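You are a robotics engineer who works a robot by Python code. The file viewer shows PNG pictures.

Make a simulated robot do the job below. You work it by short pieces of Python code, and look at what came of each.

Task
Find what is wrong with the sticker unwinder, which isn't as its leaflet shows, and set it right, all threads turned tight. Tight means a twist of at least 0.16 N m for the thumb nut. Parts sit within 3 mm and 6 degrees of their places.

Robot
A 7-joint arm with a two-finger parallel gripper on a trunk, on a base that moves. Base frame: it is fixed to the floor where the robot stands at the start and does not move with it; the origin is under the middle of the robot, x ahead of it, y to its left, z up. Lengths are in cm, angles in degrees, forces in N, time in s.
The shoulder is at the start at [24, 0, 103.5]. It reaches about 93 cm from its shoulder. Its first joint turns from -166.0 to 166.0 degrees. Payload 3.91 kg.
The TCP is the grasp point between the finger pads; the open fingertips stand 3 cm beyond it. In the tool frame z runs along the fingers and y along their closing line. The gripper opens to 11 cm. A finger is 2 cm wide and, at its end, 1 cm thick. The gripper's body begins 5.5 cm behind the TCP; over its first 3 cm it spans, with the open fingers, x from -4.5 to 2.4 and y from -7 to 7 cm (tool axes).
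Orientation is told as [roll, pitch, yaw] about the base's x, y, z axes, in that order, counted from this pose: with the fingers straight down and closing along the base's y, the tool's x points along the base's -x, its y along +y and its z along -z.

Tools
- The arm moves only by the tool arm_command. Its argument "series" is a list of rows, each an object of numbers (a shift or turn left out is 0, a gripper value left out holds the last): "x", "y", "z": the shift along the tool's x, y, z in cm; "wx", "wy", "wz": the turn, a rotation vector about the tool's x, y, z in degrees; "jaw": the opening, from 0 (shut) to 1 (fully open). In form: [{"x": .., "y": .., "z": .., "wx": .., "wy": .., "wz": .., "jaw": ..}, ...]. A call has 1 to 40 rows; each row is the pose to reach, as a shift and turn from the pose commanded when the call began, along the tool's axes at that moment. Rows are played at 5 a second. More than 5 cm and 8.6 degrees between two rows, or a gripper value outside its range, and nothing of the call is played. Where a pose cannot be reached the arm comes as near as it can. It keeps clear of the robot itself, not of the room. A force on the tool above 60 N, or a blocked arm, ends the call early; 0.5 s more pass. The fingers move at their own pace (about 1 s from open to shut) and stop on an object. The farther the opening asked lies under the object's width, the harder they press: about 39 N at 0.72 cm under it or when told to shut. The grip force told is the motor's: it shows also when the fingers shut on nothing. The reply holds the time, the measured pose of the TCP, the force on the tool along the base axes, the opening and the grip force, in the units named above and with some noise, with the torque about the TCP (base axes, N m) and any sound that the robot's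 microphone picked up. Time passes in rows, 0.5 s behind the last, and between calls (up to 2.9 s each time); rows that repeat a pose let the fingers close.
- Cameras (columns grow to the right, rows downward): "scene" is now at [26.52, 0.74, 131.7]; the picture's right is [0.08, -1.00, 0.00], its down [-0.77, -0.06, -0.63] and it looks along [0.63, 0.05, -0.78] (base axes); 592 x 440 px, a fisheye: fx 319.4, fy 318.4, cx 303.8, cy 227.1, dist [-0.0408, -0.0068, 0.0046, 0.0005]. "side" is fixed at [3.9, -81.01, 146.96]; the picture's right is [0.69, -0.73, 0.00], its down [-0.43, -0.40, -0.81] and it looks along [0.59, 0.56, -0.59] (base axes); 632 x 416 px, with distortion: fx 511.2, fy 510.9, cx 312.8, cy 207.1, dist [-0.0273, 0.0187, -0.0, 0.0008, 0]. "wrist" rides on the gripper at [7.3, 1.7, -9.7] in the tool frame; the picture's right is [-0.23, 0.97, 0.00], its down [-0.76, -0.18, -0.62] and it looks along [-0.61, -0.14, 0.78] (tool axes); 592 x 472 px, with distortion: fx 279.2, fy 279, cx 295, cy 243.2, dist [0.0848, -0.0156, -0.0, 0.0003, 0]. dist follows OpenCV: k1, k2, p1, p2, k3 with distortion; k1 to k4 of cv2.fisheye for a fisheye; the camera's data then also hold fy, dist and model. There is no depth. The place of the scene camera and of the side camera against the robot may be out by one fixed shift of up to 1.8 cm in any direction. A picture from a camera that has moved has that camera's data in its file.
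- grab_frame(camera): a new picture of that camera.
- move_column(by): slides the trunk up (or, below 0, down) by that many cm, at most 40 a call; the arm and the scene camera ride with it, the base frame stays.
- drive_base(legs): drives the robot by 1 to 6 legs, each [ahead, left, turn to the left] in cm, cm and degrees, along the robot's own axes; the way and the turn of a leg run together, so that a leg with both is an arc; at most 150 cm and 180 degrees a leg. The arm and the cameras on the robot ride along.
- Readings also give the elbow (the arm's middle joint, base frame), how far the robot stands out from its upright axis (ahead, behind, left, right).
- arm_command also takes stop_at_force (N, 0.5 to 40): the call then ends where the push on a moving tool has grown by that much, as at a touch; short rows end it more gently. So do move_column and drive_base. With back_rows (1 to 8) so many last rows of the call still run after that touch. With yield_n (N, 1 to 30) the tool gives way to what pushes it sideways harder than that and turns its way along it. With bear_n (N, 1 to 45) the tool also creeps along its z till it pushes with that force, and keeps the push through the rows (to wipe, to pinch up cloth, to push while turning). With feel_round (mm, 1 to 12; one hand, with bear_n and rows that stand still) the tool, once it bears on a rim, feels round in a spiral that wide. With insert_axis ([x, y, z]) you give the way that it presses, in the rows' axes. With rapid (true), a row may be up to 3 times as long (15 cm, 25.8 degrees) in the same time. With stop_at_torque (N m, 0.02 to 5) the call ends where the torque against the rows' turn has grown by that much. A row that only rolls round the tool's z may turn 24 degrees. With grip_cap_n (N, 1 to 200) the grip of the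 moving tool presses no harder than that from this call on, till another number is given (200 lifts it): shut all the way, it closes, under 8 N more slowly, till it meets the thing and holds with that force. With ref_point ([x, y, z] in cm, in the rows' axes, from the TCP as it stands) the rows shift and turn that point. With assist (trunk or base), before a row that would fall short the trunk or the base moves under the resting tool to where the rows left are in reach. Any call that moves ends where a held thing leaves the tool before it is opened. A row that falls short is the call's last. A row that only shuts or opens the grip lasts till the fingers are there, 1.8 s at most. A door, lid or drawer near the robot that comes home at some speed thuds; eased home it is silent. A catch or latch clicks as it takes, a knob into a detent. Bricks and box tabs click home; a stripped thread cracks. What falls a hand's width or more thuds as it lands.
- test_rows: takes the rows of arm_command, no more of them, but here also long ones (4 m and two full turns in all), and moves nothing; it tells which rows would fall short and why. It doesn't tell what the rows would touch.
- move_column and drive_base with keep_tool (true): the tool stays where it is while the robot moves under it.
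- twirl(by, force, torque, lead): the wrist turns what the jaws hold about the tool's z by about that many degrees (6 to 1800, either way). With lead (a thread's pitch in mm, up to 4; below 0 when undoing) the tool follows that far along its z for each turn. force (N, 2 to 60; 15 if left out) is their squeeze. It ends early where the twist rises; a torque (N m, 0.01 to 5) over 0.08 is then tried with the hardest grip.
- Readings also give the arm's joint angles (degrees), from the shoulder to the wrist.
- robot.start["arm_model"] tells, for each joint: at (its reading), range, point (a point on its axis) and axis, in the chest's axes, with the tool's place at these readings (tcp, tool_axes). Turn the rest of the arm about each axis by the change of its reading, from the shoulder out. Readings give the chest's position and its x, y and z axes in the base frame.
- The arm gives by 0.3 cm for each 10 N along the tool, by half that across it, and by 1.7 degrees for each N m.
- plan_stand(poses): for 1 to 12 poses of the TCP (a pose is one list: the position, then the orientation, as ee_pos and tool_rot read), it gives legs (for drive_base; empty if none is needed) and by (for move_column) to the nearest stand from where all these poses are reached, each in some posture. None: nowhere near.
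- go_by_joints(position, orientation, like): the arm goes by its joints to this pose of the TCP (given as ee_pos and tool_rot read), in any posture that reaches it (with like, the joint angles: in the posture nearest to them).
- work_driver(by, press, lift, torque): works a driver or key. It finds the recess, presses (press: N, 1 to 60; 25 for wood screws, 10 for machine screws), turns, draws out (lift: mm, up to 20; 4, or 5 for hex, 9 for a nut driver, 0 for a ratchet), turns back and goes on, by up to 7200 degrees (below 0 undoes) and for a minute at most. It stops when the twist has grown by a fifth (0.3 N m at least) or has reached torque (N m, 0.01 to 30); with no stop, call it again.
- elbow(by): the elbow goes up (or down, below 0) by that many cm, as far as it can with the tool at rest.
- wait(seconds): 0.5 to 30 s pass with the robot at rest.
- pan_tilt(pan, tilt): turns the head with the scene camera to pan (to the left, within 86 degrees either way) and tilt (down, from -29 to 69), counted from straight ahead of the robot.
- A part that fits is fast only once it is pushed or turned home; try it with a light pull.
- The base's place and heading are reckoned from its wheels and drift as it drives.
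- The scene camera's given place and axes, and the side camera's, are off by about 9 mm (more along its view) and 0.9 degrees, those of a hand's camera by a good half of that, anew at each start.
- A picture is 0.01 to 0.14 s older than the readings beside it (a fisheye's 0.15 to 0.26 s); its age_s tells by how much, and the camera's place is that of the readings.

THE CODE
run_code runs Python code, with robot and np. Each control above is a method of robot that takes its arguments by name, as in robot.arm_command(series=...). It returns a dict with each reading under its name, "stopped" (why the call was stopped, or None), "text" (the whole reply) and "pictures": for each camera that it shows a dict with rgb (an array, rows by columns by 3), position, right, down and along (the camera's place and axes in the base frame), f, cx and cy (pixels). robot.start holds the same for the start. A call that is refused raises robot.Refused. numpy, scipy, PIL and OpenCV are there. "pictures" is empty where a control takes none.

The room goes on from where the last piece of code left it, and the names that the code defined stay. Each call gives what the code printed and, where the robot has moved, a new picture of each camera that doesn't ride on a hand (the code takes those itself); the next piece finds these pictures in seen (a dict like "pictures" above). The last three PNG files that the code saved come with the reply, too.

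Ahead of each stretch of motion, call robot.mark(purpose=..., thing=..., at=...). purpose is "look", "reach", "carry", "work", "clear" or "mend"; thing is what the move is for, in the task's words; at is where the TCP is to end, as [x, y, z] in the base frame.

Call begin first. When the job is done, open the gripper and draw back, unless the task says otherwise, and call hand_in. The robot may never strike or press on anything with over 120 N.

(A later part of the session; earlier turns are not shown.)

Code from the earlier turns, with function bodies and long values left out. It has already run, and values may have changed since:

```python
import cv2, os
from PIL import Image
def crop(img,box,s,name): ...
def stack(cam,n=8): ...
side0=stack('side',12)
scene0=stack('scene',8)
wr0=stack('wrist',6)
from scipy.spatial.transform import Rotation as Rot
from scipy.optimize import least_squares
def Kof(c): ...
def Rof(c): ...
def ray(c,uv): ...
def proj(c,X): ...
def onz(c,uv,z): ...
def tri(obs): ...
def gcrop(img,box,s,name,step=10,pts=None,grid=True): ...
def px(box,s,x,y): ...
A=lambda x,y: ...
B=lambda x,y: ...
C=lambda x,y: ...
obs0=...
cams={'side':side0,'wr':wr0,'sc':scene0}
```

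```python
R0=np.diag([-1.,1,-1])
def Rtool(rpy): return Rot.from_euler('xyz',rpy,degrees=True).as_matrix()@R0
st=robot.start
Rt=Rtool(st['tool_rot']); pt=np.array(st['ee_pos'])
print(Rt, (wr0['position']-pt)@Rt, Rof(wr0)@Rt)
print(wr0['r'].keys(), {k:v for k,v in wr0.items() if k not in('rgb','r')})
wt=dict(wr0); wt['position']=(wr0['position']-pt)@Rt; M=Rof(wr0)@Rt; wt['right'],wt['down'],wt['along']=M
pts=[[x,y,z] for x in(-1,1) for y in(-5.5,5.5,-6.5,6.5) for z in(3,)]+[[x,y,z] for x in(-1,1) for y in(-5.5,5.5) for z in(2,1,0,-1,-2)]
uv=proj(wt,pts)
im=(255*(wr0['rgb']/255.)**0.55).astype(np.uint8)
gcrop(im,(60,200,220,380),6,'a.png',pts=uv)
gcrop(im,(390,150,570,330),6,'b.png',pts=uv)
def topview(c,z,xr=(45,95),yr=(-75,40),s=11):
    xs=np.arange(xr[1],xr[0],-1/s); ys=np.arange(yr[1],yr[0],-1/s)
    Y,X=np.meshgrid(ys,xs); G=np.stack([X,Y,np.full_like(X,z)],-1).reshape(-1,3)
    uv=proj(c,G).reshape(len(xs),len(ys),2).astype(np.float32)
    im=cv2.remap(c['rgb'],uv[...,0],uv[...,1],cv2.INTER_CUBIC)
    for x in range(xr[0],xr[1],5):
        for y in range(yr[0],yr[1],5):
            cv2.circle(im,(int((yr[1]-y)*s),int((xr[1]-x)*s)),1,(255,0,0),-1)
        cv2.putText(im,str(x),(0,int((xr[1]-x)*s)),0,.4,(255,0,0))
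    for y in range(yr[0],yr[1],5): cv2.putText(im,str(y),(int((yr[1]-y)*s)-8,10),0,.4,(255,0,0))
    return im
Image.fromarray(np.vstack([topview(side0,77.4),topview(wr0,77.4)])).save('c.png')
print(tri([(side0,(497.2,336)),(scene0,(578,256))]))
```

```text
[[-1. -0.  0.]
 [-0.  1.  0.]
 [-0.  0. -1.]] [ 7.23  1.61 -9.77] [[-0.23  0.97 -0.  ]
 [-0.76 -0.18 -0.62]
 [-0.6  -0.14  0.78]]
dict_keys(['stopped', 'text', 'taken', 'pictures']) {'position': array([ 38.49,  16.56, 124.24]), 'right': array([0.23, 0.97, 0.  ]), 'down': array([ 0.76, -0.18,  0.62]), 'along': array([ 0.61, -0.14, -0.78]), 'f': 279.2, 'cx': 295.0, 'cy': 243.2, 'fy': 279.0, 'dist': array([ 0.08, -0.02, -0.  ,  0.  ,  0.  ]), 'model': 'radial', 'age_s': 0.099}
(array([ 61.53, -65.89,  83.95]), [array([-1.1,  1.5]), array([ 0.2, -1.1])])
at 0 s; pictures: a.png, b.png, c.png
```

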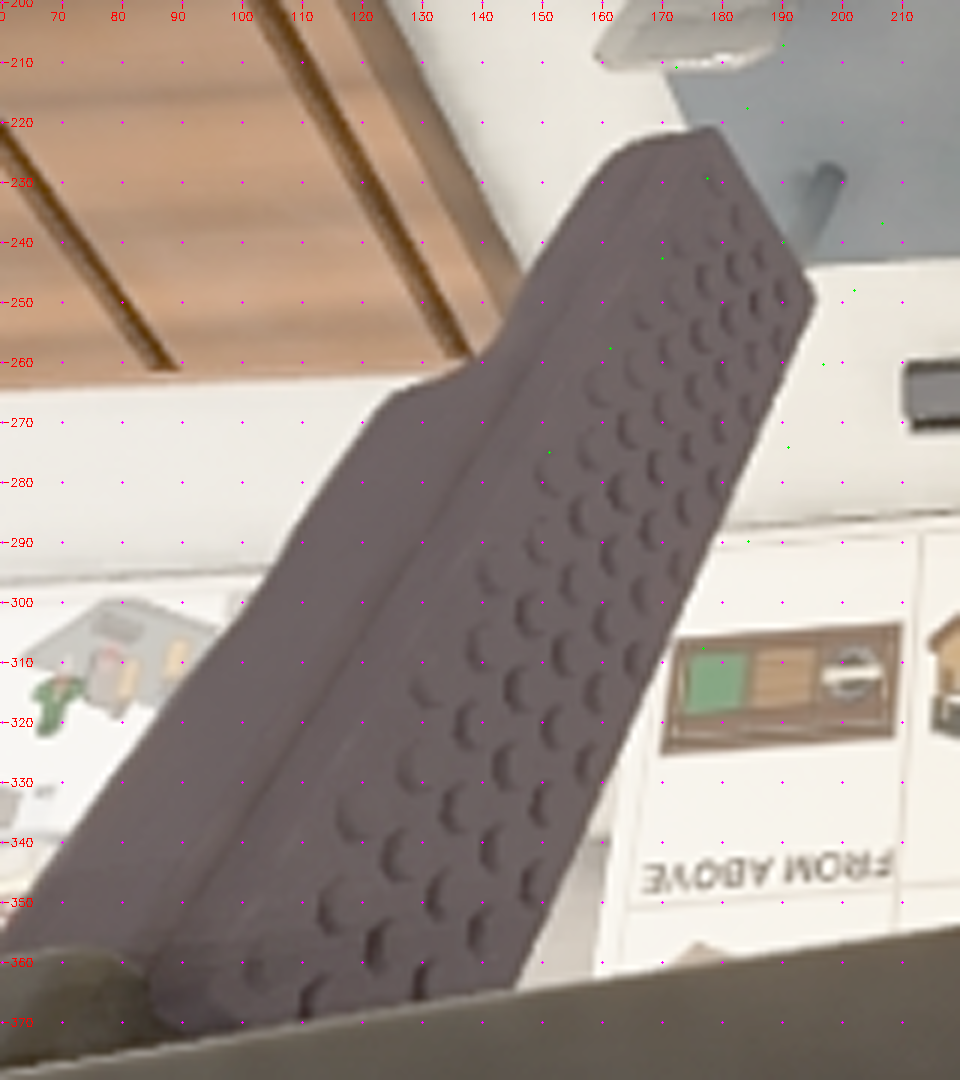

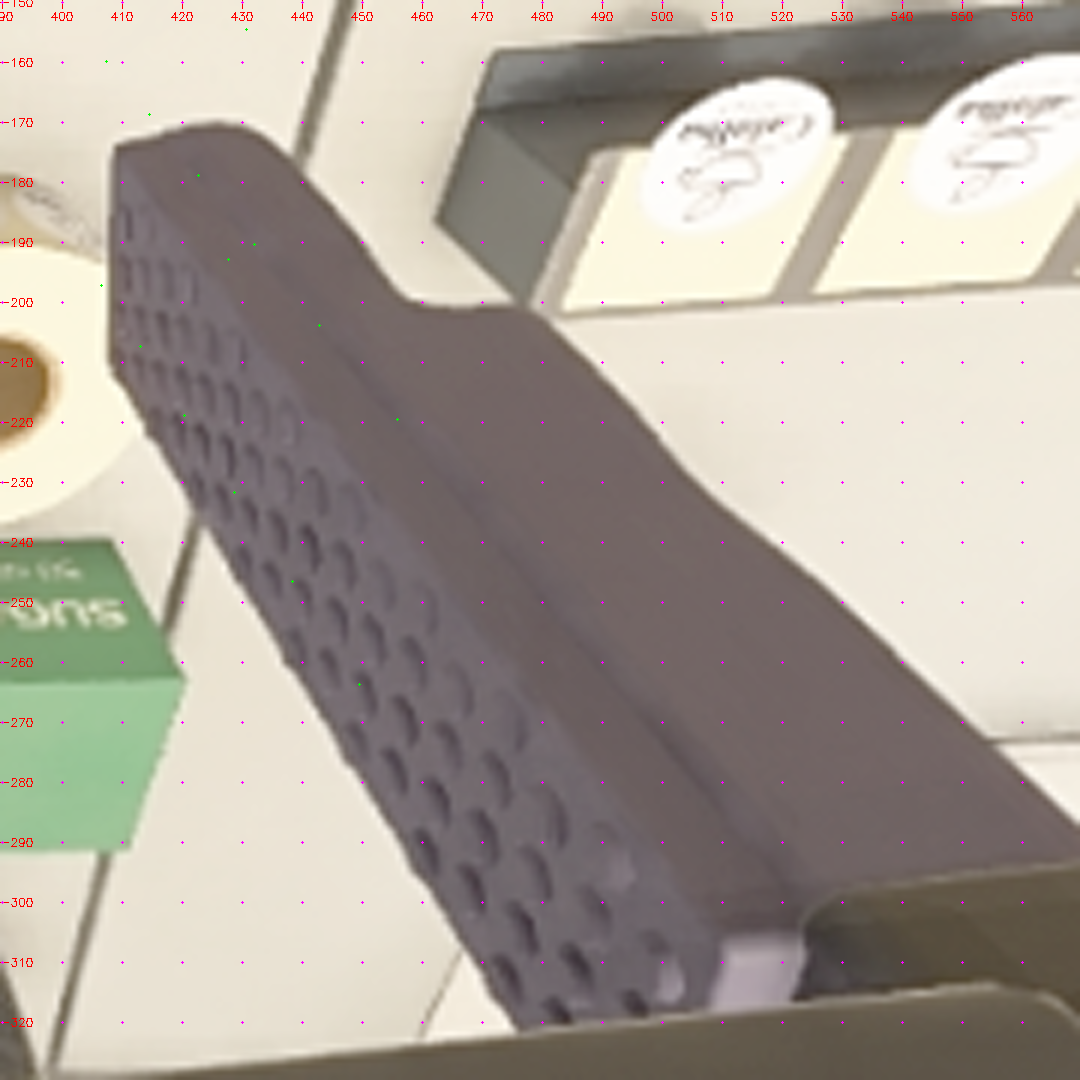

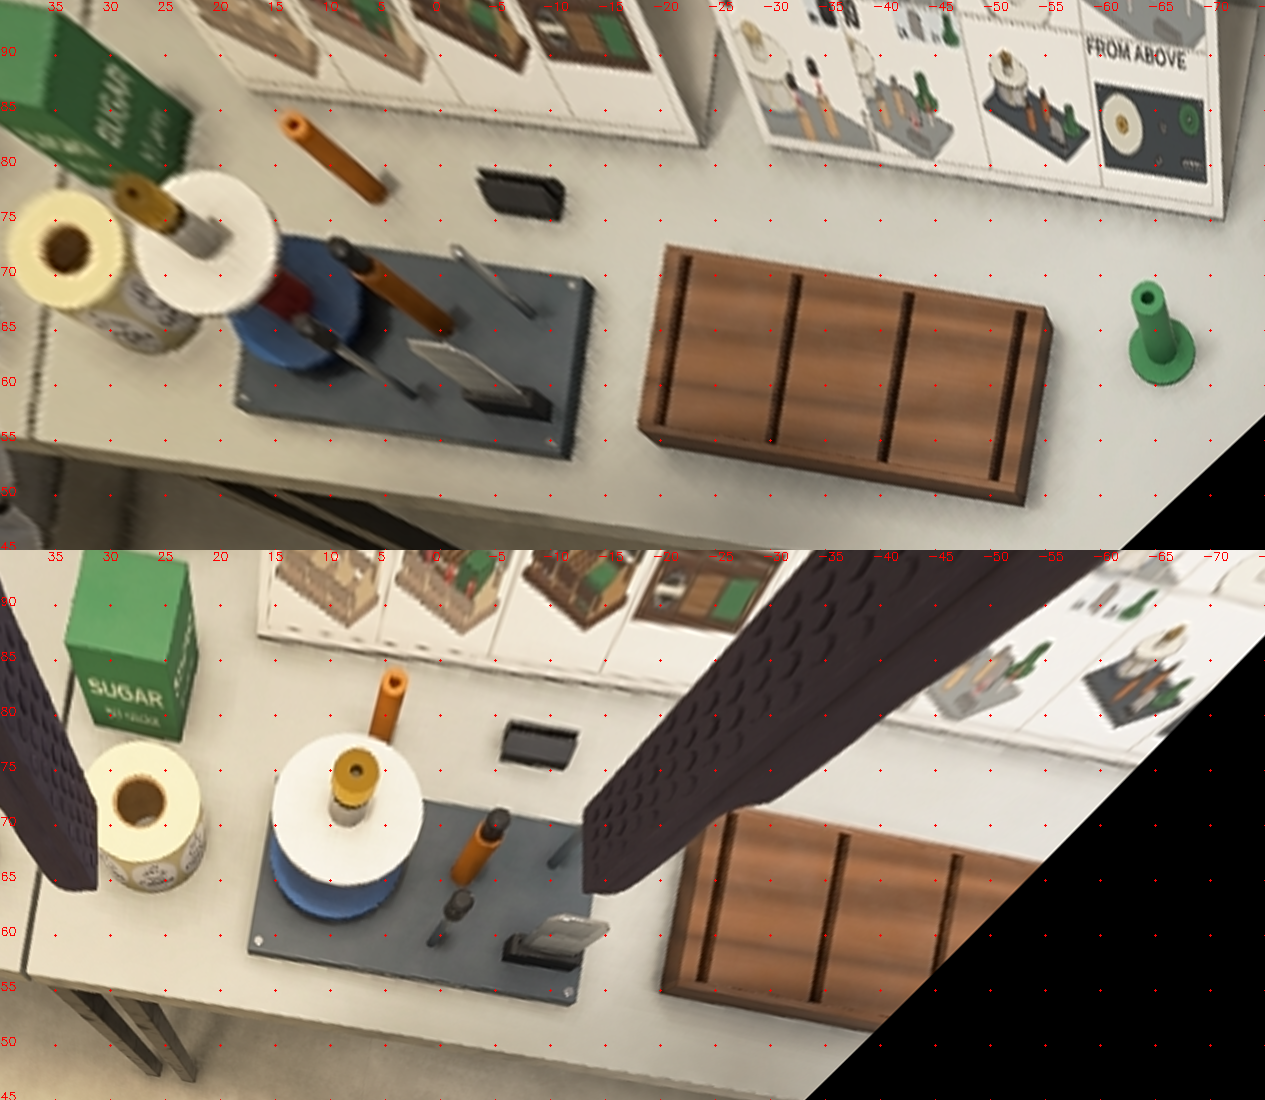

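```python
state={'last':robot.start}
LOG=[]
def upd(r):
    state['last']=r; LOG.append(r); return r
def cur():
    r=state['last']; return np.array(r['ee_pos'],float),Rtool(r['tool_rot'])
def brief(r):
    print({k:(np.round(r[k],2).tolist() if r.get(k) is not None and k!='stopped' else r.get(k)) for k in('clock','ee_pos','tool_rot','contact_force','torque','gripper_width','grip_force','joint angles','stopped') if k in r})
def mkrows(wps,jaw0=None,v=3.0,w=7.0,nmin=3,start=None,ease=True,hold=0,smooth=0):
    # wps: list of (pos, rpy or None, jaw cm or None); one eased path through them
    p0,Rc=cur() if start is None else start
    j0=state['last']['gripper_width'] if jaw0 is None else jaw0
    Ps=[p0];Rs=[Rot.from_matrix(Rc)];Js=[j0];usej=False
    for p,rpy,j in wps:
        Ps.append(np.array(p,float)); Rs.append(Rs[-1] if rpy is None else Rot.from_matrix(Rtool(rpy))); Js.append(Js[-1] if j is None else j); usej|=j is not None
    L=[max(np.linalg.norm(Ps[i+1]-Ps[i])/v,np.degrees((Rs[i].inv()*Rs[i+1]).magnitude())/w,1e-3) for i in range(len(wps))]
    S=np.r_[0,np.cumsum(L)]; T=S[-1]
    n=max(nmin,int(np.ceil(T*(1.35 if ease else 1))))
    t=np.arange(1,n+1)/n
    if ease:
        a=.25; f=np.where(t<a,t*t/(2*a),np.where(t>1-a,1-a-(1-t)**2/(2*a),t-a/2))/(1-a)
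    else: f=t
    def at(s):
        s=min(max(s,0),T); i=min(np.searchsorted(S,s,side='right')-1,len(L)-1); u=(s-S[i])/L[i]
        return Ps[i]+(Ps[i+1]-Ps[i])*u, Rs[i]*Rot.from_rotvec((Rs[i].inv()*Rs[i+1]).as_rotvec()*u), Js[i]+(Js[i+1]-Js[i])*u
    rows=[]
    for s in f*T:
        p,Rr,j=at(s)
        if smooth:
            h=min(smooth,s,T-s); p=np.mean([at(s+d)[0] for d in np.linspace(-h,h,9)],0)
        d=(p-p0)@Rc; rv=np.degrees((Rs[0].inv()*Rr).as_rotvec())
        row=dict(x=d[0],y=d[1],z=d[2],wx=rv[0],wy=rv[1],wz=rv[2])
        if usej: row['jaw']=min(1,max(0,j/11))
        rows.append({k:float(round(x,4)) for k,x in row.items()})
    return rows+[rows[-1]]*hold
def go(wps,v=3.0,w=6.0,nmin=3,jaw0=None,hold=0,ease=True,smooth=0,start=None,**kw):
    rows=mkrows(wps,jaw0=jaw0,v=v,w=w,nmin=nmin,hold=hold,ease=ease,smooth=smooth,start=start)
    r=upd(robot.arm_command(series=rows,**kw)); brief(r); return r
SH={}
def shot(name,n=4):
    q=stack('wrist',n); q['ee']=np.array(state['last']['ee_pos']); q['rot']=np.array(state['last']['tool_rot']); q['w']=state['last']['gripper_width']; SH[name]=q; return q
wr0['ee']=pt; wr0['rot']=np.array(st['tool_rot']); wr0['w']=11.0; SH['s0']=wr0
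for tgt in ([65.5,9.7,91],[79.5,14.5,82],[59,21.5,81],[68,26,82],[58.5,1,85],[61.5,-66,85]):
    rows=mkrows([(tgt,[0,0,0],None)],v=4.5)
    print(tgt,robot.test_rows(series=rows)['text'])
```

```text
[65.5, 9.7, 91] every row is in reach
[79.5, 14.5, 82] every row is in reach
[59, 21.5, 81] every row is in reach
[68, 26, 82] every row is in reach
[58.5, 1, 85] every row is in reach
[61.5, -66, 85] would fall short: row 17, 18, 19, 20, 21, 22, 23, 24, 25, 26, 27 (row 17: joint 6, 7 at its end (1 is at the shoulder); short by 4.0 cm and 0.0 degrees; no clear posture reaches the last pose from here; it does with the base 7.1 cm ahead and -7.1 to the left; it does with the tool turned by [-30.0, 0.0, 0.0] degrees about the base axes; with assist the robot looks for a place from which the rows are in reach)
at 0 s; pictures: scene, side
```

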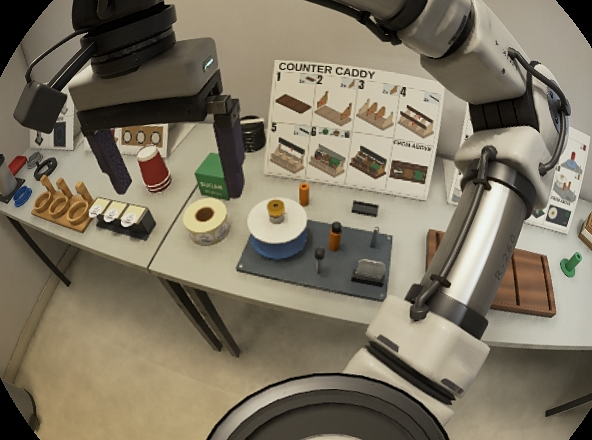

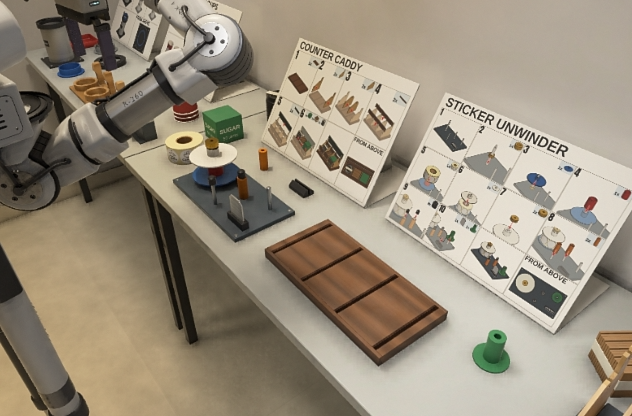

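```python
robot.mark(purpose='reach',thing='thumb nut',at=[65.5,9.7,91.2])
r=go([([57.5,11.8,101.5],[0,0,0],7.5)])
print(r['text'])
q=shot('s1')
crop(q['rgb'],(0,0,592,472),2,'a.png')
```

```text
{'clock': 2.8, 'ee_pos': [57.44, 11.74, 101.54], 'tool_rot': [0.1, -0.1, 0.1], 'contact_force': [-0.1, -0.6, 0.2], 'torque': [0.03, 0.03, -0.03], 'gripper_width': 7.5, 'grip_force': 0.1, 'joint angles': [47.0, 105.6, -66.6, 124.2, -63.7, 99.4, -97.4], 'stopped': None}
clock: 2.8
ee_pos: [57.44, 11.74, 101.54]
tool_rot: [0.1, -0.1, 0.1]
contact_force: [-0.1, -0.6, 0.2]
torque: [0.03, 0.03, -0.03]
gripper_width: 7.5
grip_force: 0.1
joint angles: [47.0, 105.6, -66.6, 124.2, -63.7, 99.4, -97.4]
elbow: [49.84, -22.85, 114.51]
joints allow a turn about the tool's z of: [280.0, -80.0]
trunk travel left (down, up): [-55.0, 13.2]
robot x, y, heading: [0.12, -0.04, -0.0]
stands out: [61.9, 34.0, 34.0, 34.0]
chest position: [14.02, 0.09, 103.55]
chest axes: [[1.0, 0.0, 0.0], [0.0, 1.0, 0.0], [0.0, 0.0, 1.0]]
head pan, tilt: [4.5, 50.9]
at 3 s; pictures: scene, side, a.png
```

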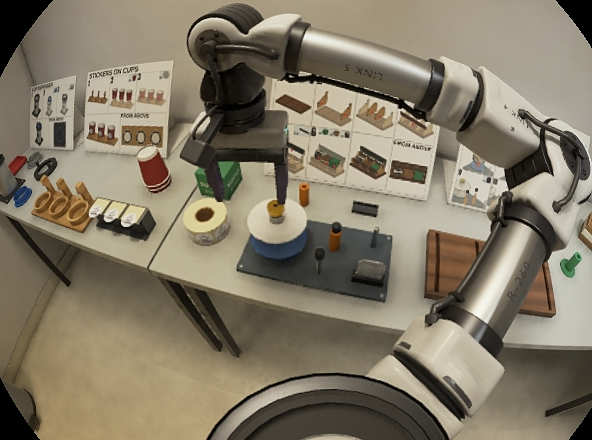

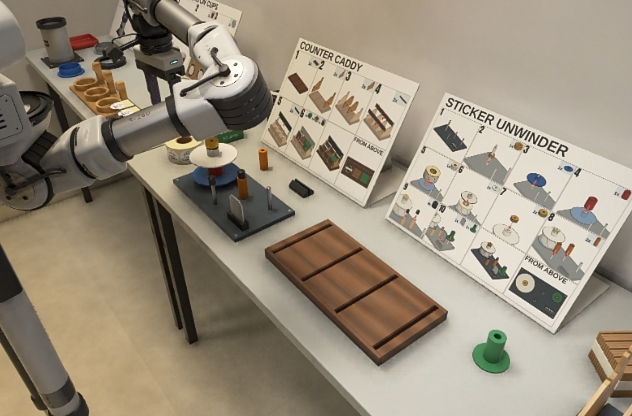

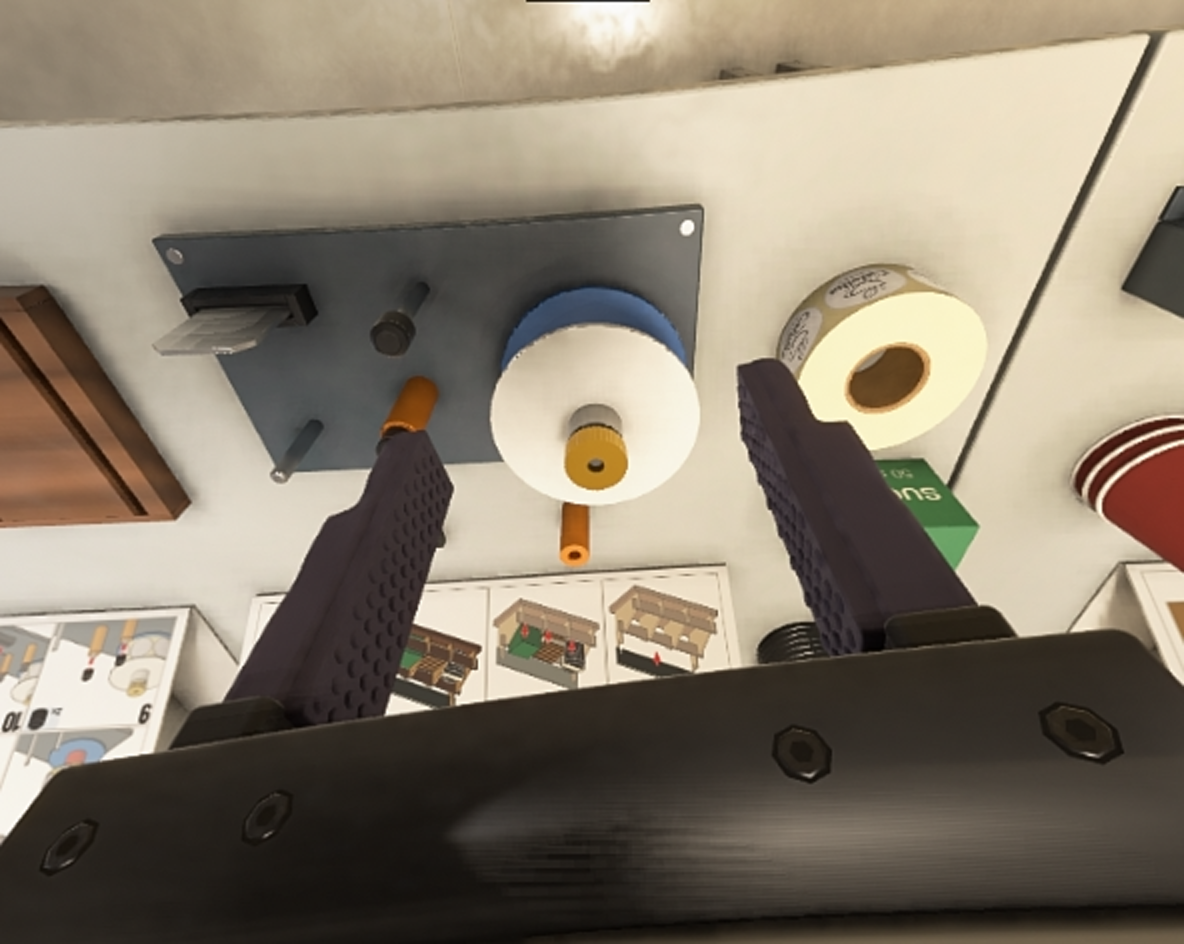

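```python
im=(255*(q['rgb']/255.)**0.75).astype(np.uint8)
gcrop(im,(70,105,250,255),7,'a.png')
gcrop(im,(235,95,395,290),6,'b.png')
gcrop(im,(360,120,505,240),7,'c.png')
```

```text
at 3 s; pictures: a.png, b.png, c.png
```

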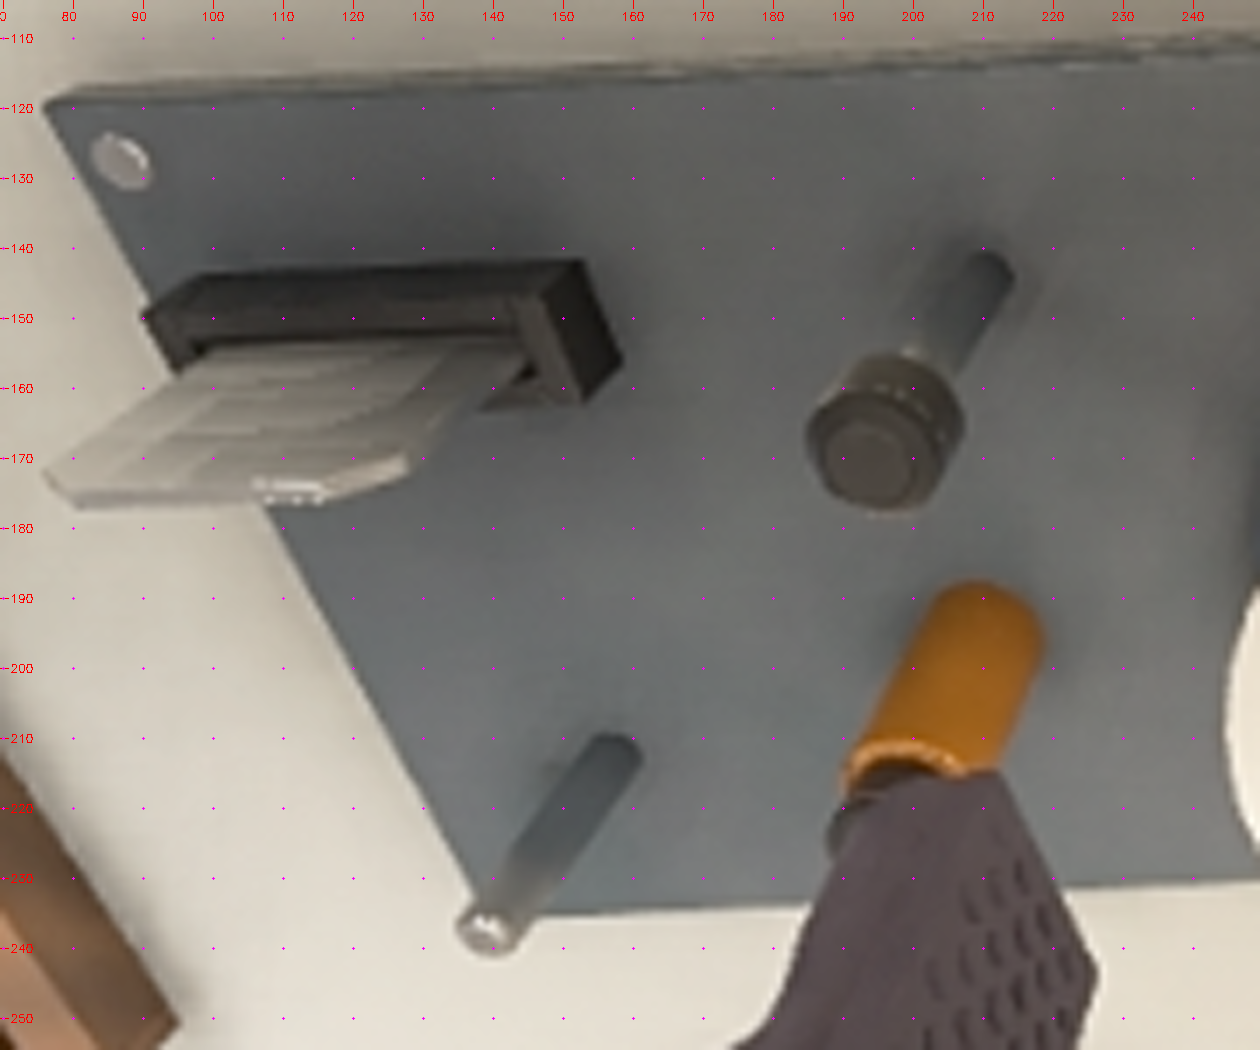

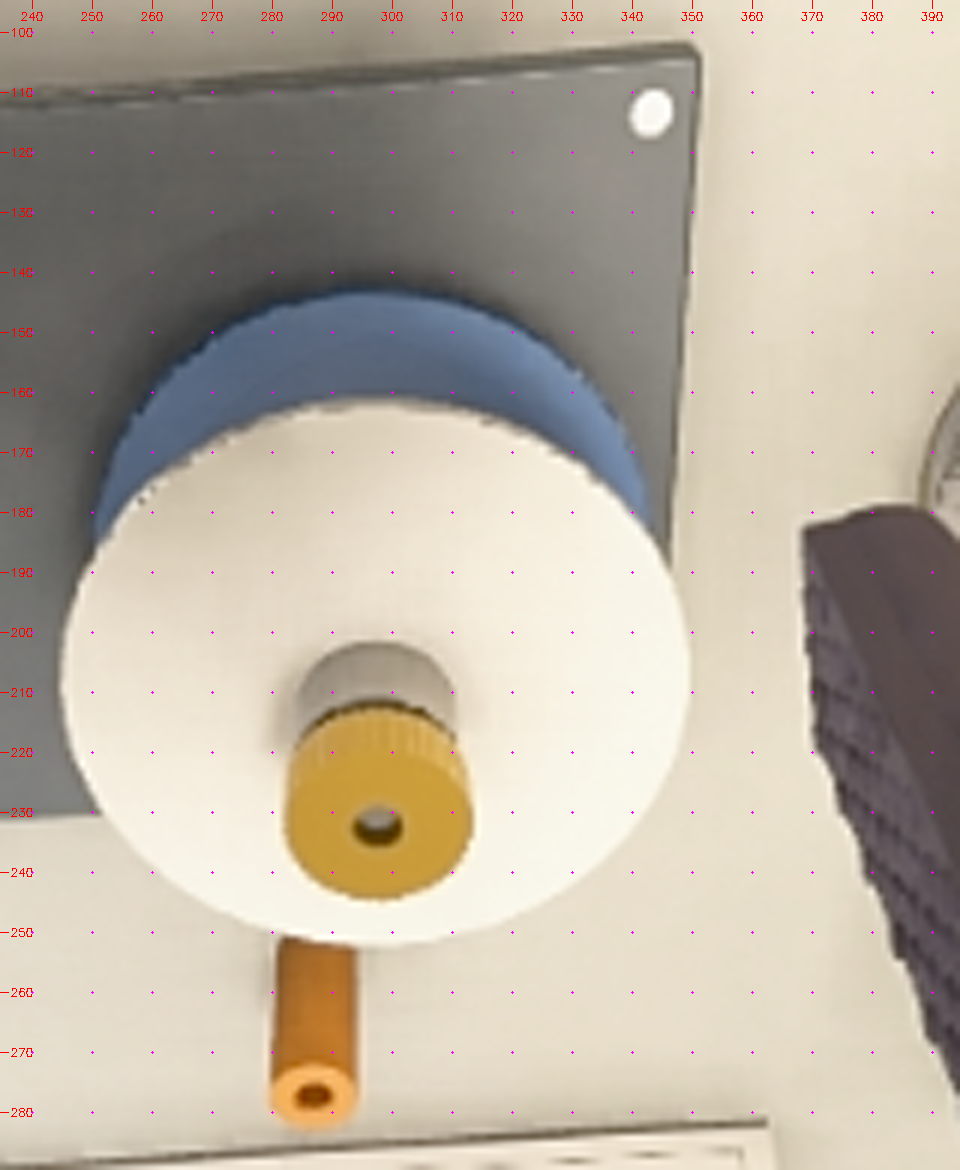

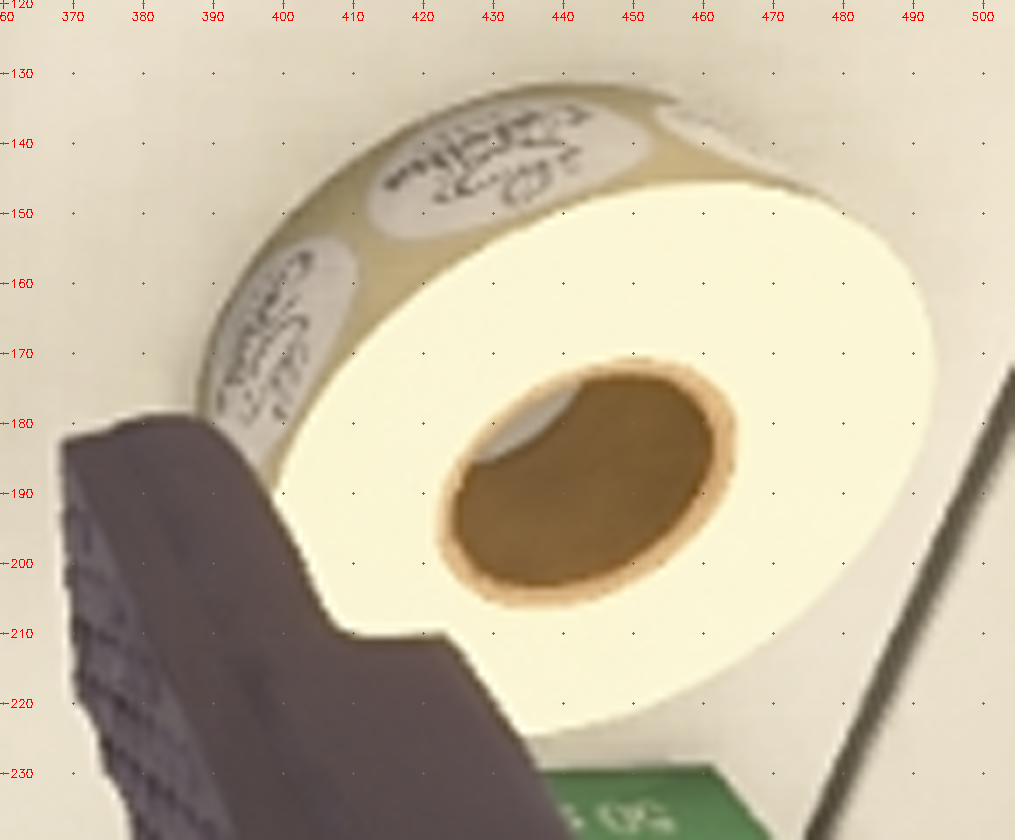

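```python
for i in range(3):
    p=robot.grab_frame(camera='wrist')['pictures']['wrist']; print(p['position'].tolist(),p['right'].tolist(),p['along'].tolist())
for n in('s0','s1'):
    s=SH[n]; Rt=Rtool(s['rot']); print((s['position']-s['ee'])@Rt, np.round(Rof(s)@Rt,4).tolist())
A1=lambda x,y:px((70,105),7,x,y); B1=lambda x,y:px((235,95),6,x,y); C1=lambda x,y:px((360,120),7,x,y)
OBS={k:{('s0' if n=='wr' else n):uv for n,uv in o.items()} for k,o in obs0.items()}
OBS['nut']['s1']=B1(377,826); OBS['scrFL']['s1']=B1(651,113); OBS['scrFR']['s1']=A1(121,161); OBS['roller']['s1']=B1(314,1096)
OBS['roll']['s1']=C1(586,483); OBS['cap1']['s1']=A1(869,461); OBS['pin']['s1']=A1(486,934); OBS['post1b']['s1']=A1(986,277); OBS['pinb']['s1']=A1(614,756)
OBS['cornFR']['s1']=A1(43,104); OBS['cornFL']['s1']=B1(697,58)
OBS['spool']={'side':np.array((497.2,336)),'sc':np.array((578,256.))}
# finger corners: (shot, sx, sy, uv)
FO=[('s0',1,-1,(178.5,220.5)),('s0',-1,-1,(195.9,249.5)),('s0',1,1,(408.6,174)),('s0',-1,1,(407.6,211)),
    ('s1',1,-1,A1(998,769)),('s1',-1,-1,A1(1099,975)),('s1',1,1,C1(60,440)),('s1',-1,1,C1(72,688))]
```

```text
[50.14, 13.32, 111.4] [0.226, 0.9742, 0.0033] [0.607, -0.1381, -0.7826]
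[50.14, 13.32, 111.4] [0.226, 0.9742, 0.0033] [0.607, -0.1381, -0.7826]
[50.14, 13.32, 111.4] [0.226, 0.9742, 0.0033] [0.607, -0.1381, -0.7826]
[ 7.23  1.61 -9.77] [[-0.2302, 0.9731, -0.0004], [-0.7628, -0.1806, -0.6209], [-0.6043, -0.1426, 0.7839]]
[ 7.28  1.61 -9.87] [[-0.2277, 0.9738, -0.0012], [-0.7626, -0.1791, -0.6216], [-0.6054, -0.1405, 0.7834]]
at 3 s; pictures: none, as the robot has not moved
```

```python
MP=np.array([7.27,1.66,-9.74])
MR=Rot.from_matrix(np.array([Rof(SH[n])@Rtool(SH[n]['rot']) for n in SH])).mean().as_matrix()  # cam axes (rows) in the tool frame
def orth(M):
    u,_,vt=np.linalg.svd(M); return u@vt
def toolpose(s):
    Rt=orth(Rof(s)).T@MR
    return s['position']-Rt@MP,Rt
def adj(c,d,dw=None):
    c2={k:v for k,v in c.items() if k not in('r',)}
    Rc=orth(Rof(c)); p=c['position']+d[:3]@Rc
    Rn=Rot.from_rotvec(np.radians(d[3:6])).as_matrix()@Rc
    if dw is not None:
        p=p+dw[:3]; Rn=Rn@Rot.from_rotvec(np.radians(dw[3:6])).as_matrix().T
    c2['position']=p; c2['right'],c2['down'],c2['along']=Rn
    return c2
CAL={}
FIX={'side':side0,'sc':scene0}
SAMEXY=[('cap1','post1b'),('pin','pinb')]
SAMEZ=[('scrFL','scrFR'),('scrFR','scrBR'),('cornFL','cornFR'),('cornFL','post1b'),('post1b','pinb'),('cap1','cap2')]
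WT={}
def BA(verbose=True):
    names=[k for k in OBS if len(OBS[k])>=2]; sn=sorted({n for k in names for n in OBS[k] if n in SH})
    allc={**FIX,**SH}
    X0=[tri([(allc[n],np.array(uv)) for n,uv in OBS[k].items()])[0] for k in names]
    x0=np.r_[np.zeros(18),1.0,3.0,0.0,np.zeros(6*len(sn)),np.ravel(X0)]
    def unpack(x):
        cs={'side':adj(side0,x[6:12]),'sc':adj(scene0,x[12:18])}
        for i,n in enumerate(sn): cs[n]=adj(SH[n],x[:6],x[21+6*i:27+6*i])
        return cs,dict(zip(names,x[21+6*len(sn):].reshape(-1,3)))
    wt0=dict(wr0); wt0['position']=MP; wt0['right'],wt0['down'],wt0['along']=MR
    def res(x,lab=None):
        cs,X=unpack(x); o=[]
        for k in names:
            for n,uv in OBS[k].items():
                e=proj(cs[n],X[k])-uv; o.append(e/(0.4*WT.get(k,1)))
                if lab is not None: lab.append((k,n,e))
        wt=adj(wt0,x[:6])
        for n,sx,sy,uv in FO:
            e=proj(wt,[sx*x[18],sy*(SH[n]['w']/2+x[20]),x[19]])-uv; o.append(e/0.8)
            if lab is not None: lab.append(('finger%d%d'%(sx,sy),n,e))
        for a,b in SAMEXY: o.append((X[a]-X[b])[:2]/0.04)
        for a,b in SAMEZ: o.append([(X[a]-X[b])[2]/0.04])
        o+= [x[:3]/.4,x[3:6]/.5,x[6:9]/1.2,x[9:12]/.8,x[12:15]/1.2,x[15:18]/.8,[(x[18]-1)/.1,(x[19]-3)/.08,x[20]/.05]]
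        for i in range(len(sn)): o+=[x[21+6*i:24+6*i]/.03,x[24+6*i:27+6*i]/.06]
        return np.concatenate(o)
    s=least_squares(res,x0,loss='soft_l1',f_scale=2)
    cs,X=unpack(s.x); lab=[]; res(s.x,lab)
    cov=np.linalg.inv(s.jac.T@s.jac); sd=np.sqrt(np.diag(cov))
    CAL.update(w=s.x[:6],side=s.x[6:12],sc=s.x[12:18],cs=cs,X=X,wt=adj(wt0,s.x[:6]))
    if verbose:
        print('wrist',s.x[:6],sd[:6],'\nside',s.x[6:12],'sc',s.x[12:18],'fing',s.x[18:21])
        for i,k in enumerate(names): print(k,X[k],sd[21+6*len(sn):].reshape(-1,3)[i])
        print('big',[(k,n,np.round(e,1).tolist()) for k,n,e in lab if np.abs(e).max()>0.8])
BA()
```

```text
wrist [ 0.08 -0.76  0.67  0.28 -0.54  0.2 ] [0.05 0.07 0.14 0.2  0.2  0.15] 
side [ 0.36  0.32  1.04  0.17 -0.07 -0.7 ] sc [-0.2   0.6   1.44 -0.33  0.85  0.41] fing [0.97 2.96 0.04]
nut [66.44 10.22 87.72] [0.16 0.09 0.22]
scrFL [59.37 17.03 77.23] [0.14 0.1  0.24]
scrFR [ 55.   -10.74  77.24] [0.14 0.17 0.24]
scrBR [ 68.98 -12.95  77.25] [0.21 0.2  0.24]
roller [78.54  6.11 81.59] [0.23 0.13 0.26]
roll [69.2  26.98 80.73] [0.21 0.16 0.28]
cap1 [59.3   1.54 84.48] [0.13 0.11 0.22]
cap2 [65.43 -1.19 84.47] [0.17 0.13 0.22]
pin [66.45 -9.21 83.04] [0.16 0.17 0.22]
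post1b [59.29  1.53 77.17] [0.13 0.11 0.24]
pinb [66.46 -9.24 77.2 ] [0.17 0.17 0.24]
cornFR [ 54.1  -11.38  77.12] [0.14 0.18 0.24]
cornFL [58.7  17.95 77.14] [0.14 0.11 0.24]
spool [ 63.42 -65.55  81.36] [0.37 0.48 0.4 ]
big [('cap2', 's0', [-0.3, 0.8]), ('cornFR', 'side', [-0.6, -0.8]), ('cornFR', 'sc', [1.0, 0.3])]
at 3 s; pictures: none, as the robot has not moved
```

```python
robot.mark(purpose='reach',thing='thumb nut',at=[66.4,10.2,89.8])
r=go([([66.4,10.2,94.0],[0,0,-75],4.4)],w=6.2)
q=shot('s2')
print(toolpose(q)[0], r['text'])
crop(q['rgb'],(0,0,592,472),2,'a.png')
```

```text
{'clock': 6.5, 'ee_pos': [66.55, 10.13, 93.85], 'tool_rot': [-0.3, 0.0, -75.1], 'contact_force': [0.3, -0.3, -0.3], 'torque': [0.04, -0.03, 0.03], 'gripper_width': 4.51, 'grip_force': 0.0, 'joint angles': [46.0, 108.7, -85.0, 113.9, -70.5, 87.0, -36.7], 'stopped': None}
[66.51 10.09 93.97] clock: 6.5
ee_pos: [66.55, 10.13, 93.85]
tool_rot: [-0.3, 0.0, -75.1]
contact_force: [0.3, -0.3, -0.3]
torque: [0.04, -0.03, 0.03]
gripper_width: 4.51
grip_force: 0.0
joint angles: [46.0, 108.7, -85.0, 113.9, -70.5, 87.0, -36.7]
elbow: [50.4, -21.98, 115.65]
joints allow a turn about the tool's z of: [210.0, -140.0]
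trunk travel left (down, up): [-55.0, 13.2]
robot x, y, heading: [0.12, -0.04, -0.0]
stands out: [72.6, 34.0, 34.0, 34.0]
chest position: [13.97, 0.07, 103.5]
chest axes: [[1.0, 0.0, 0.0], [0.0, 1.0, 0.0], [0.0, 0.0, 1.0]]
head pan, tilt: [4.5, 50.9]
at 6 s; pictures: scene, side, a.png
```

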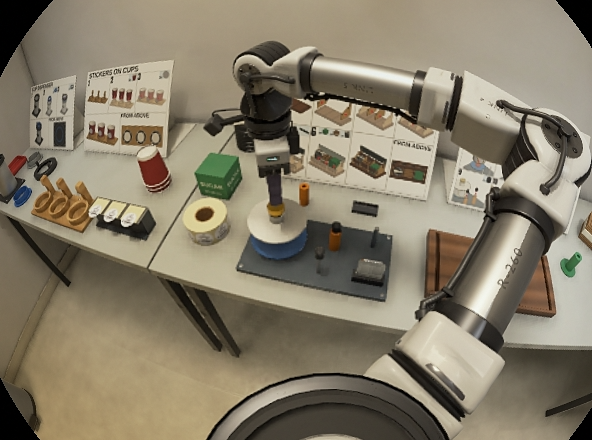

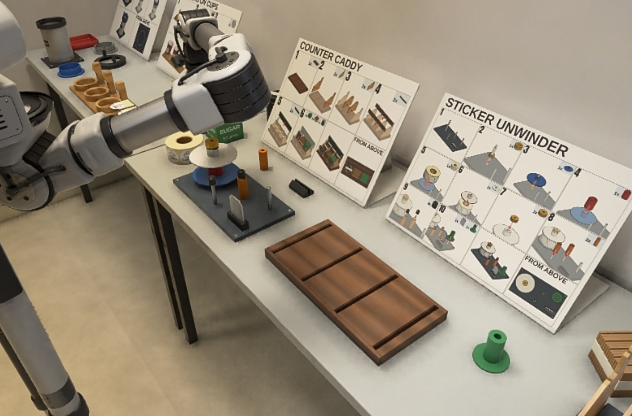

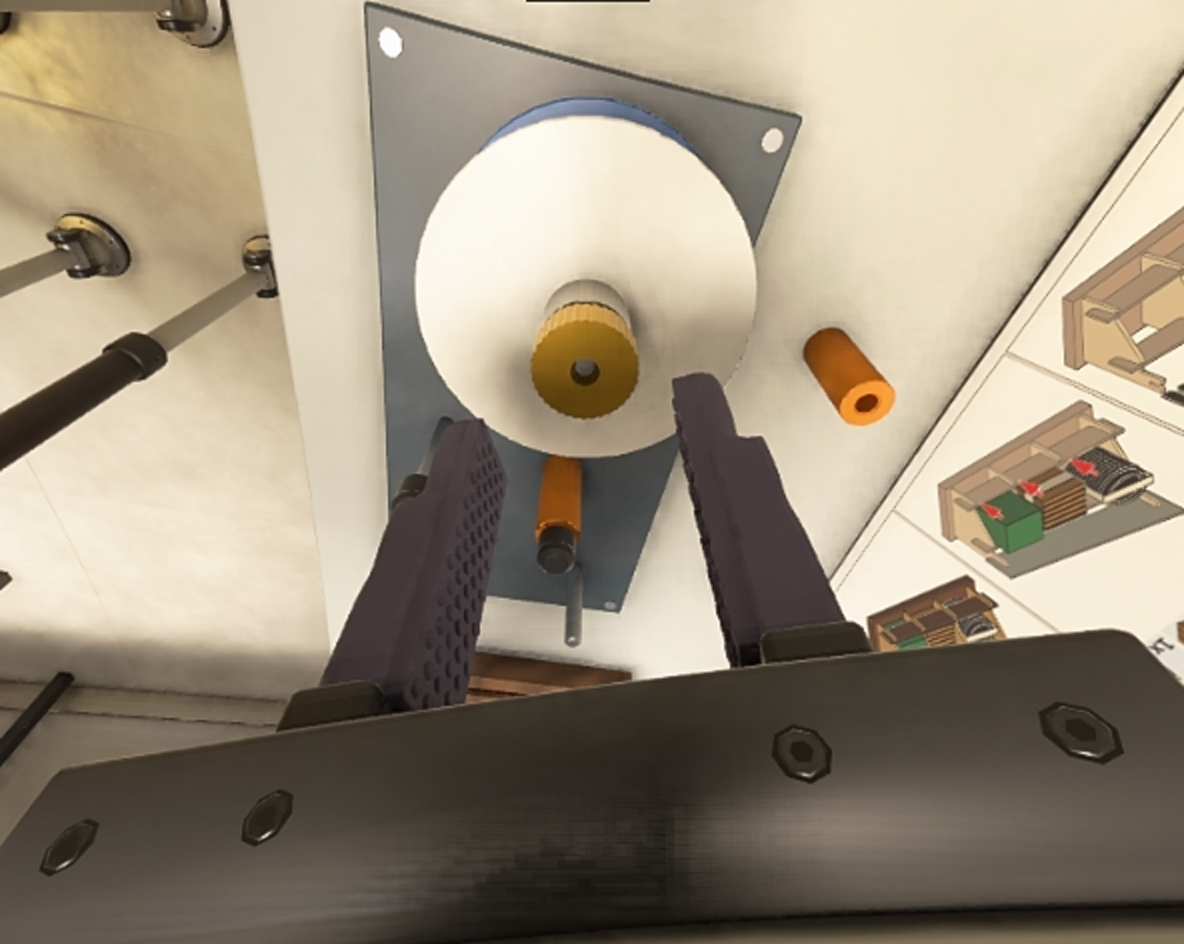

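```python
im=(255*(q['rgb']/255.)**0.75).astype(np.uint8)
gcrop(im,(175,0,415,110),6,'a.png')
gcrop(im,(255,130,455,245),7,'b.png')
gcrop(im,(215,195,345,330),8,'c.png')
```

```text
at 6 s; pictures: a.png, b.png, c.png
```

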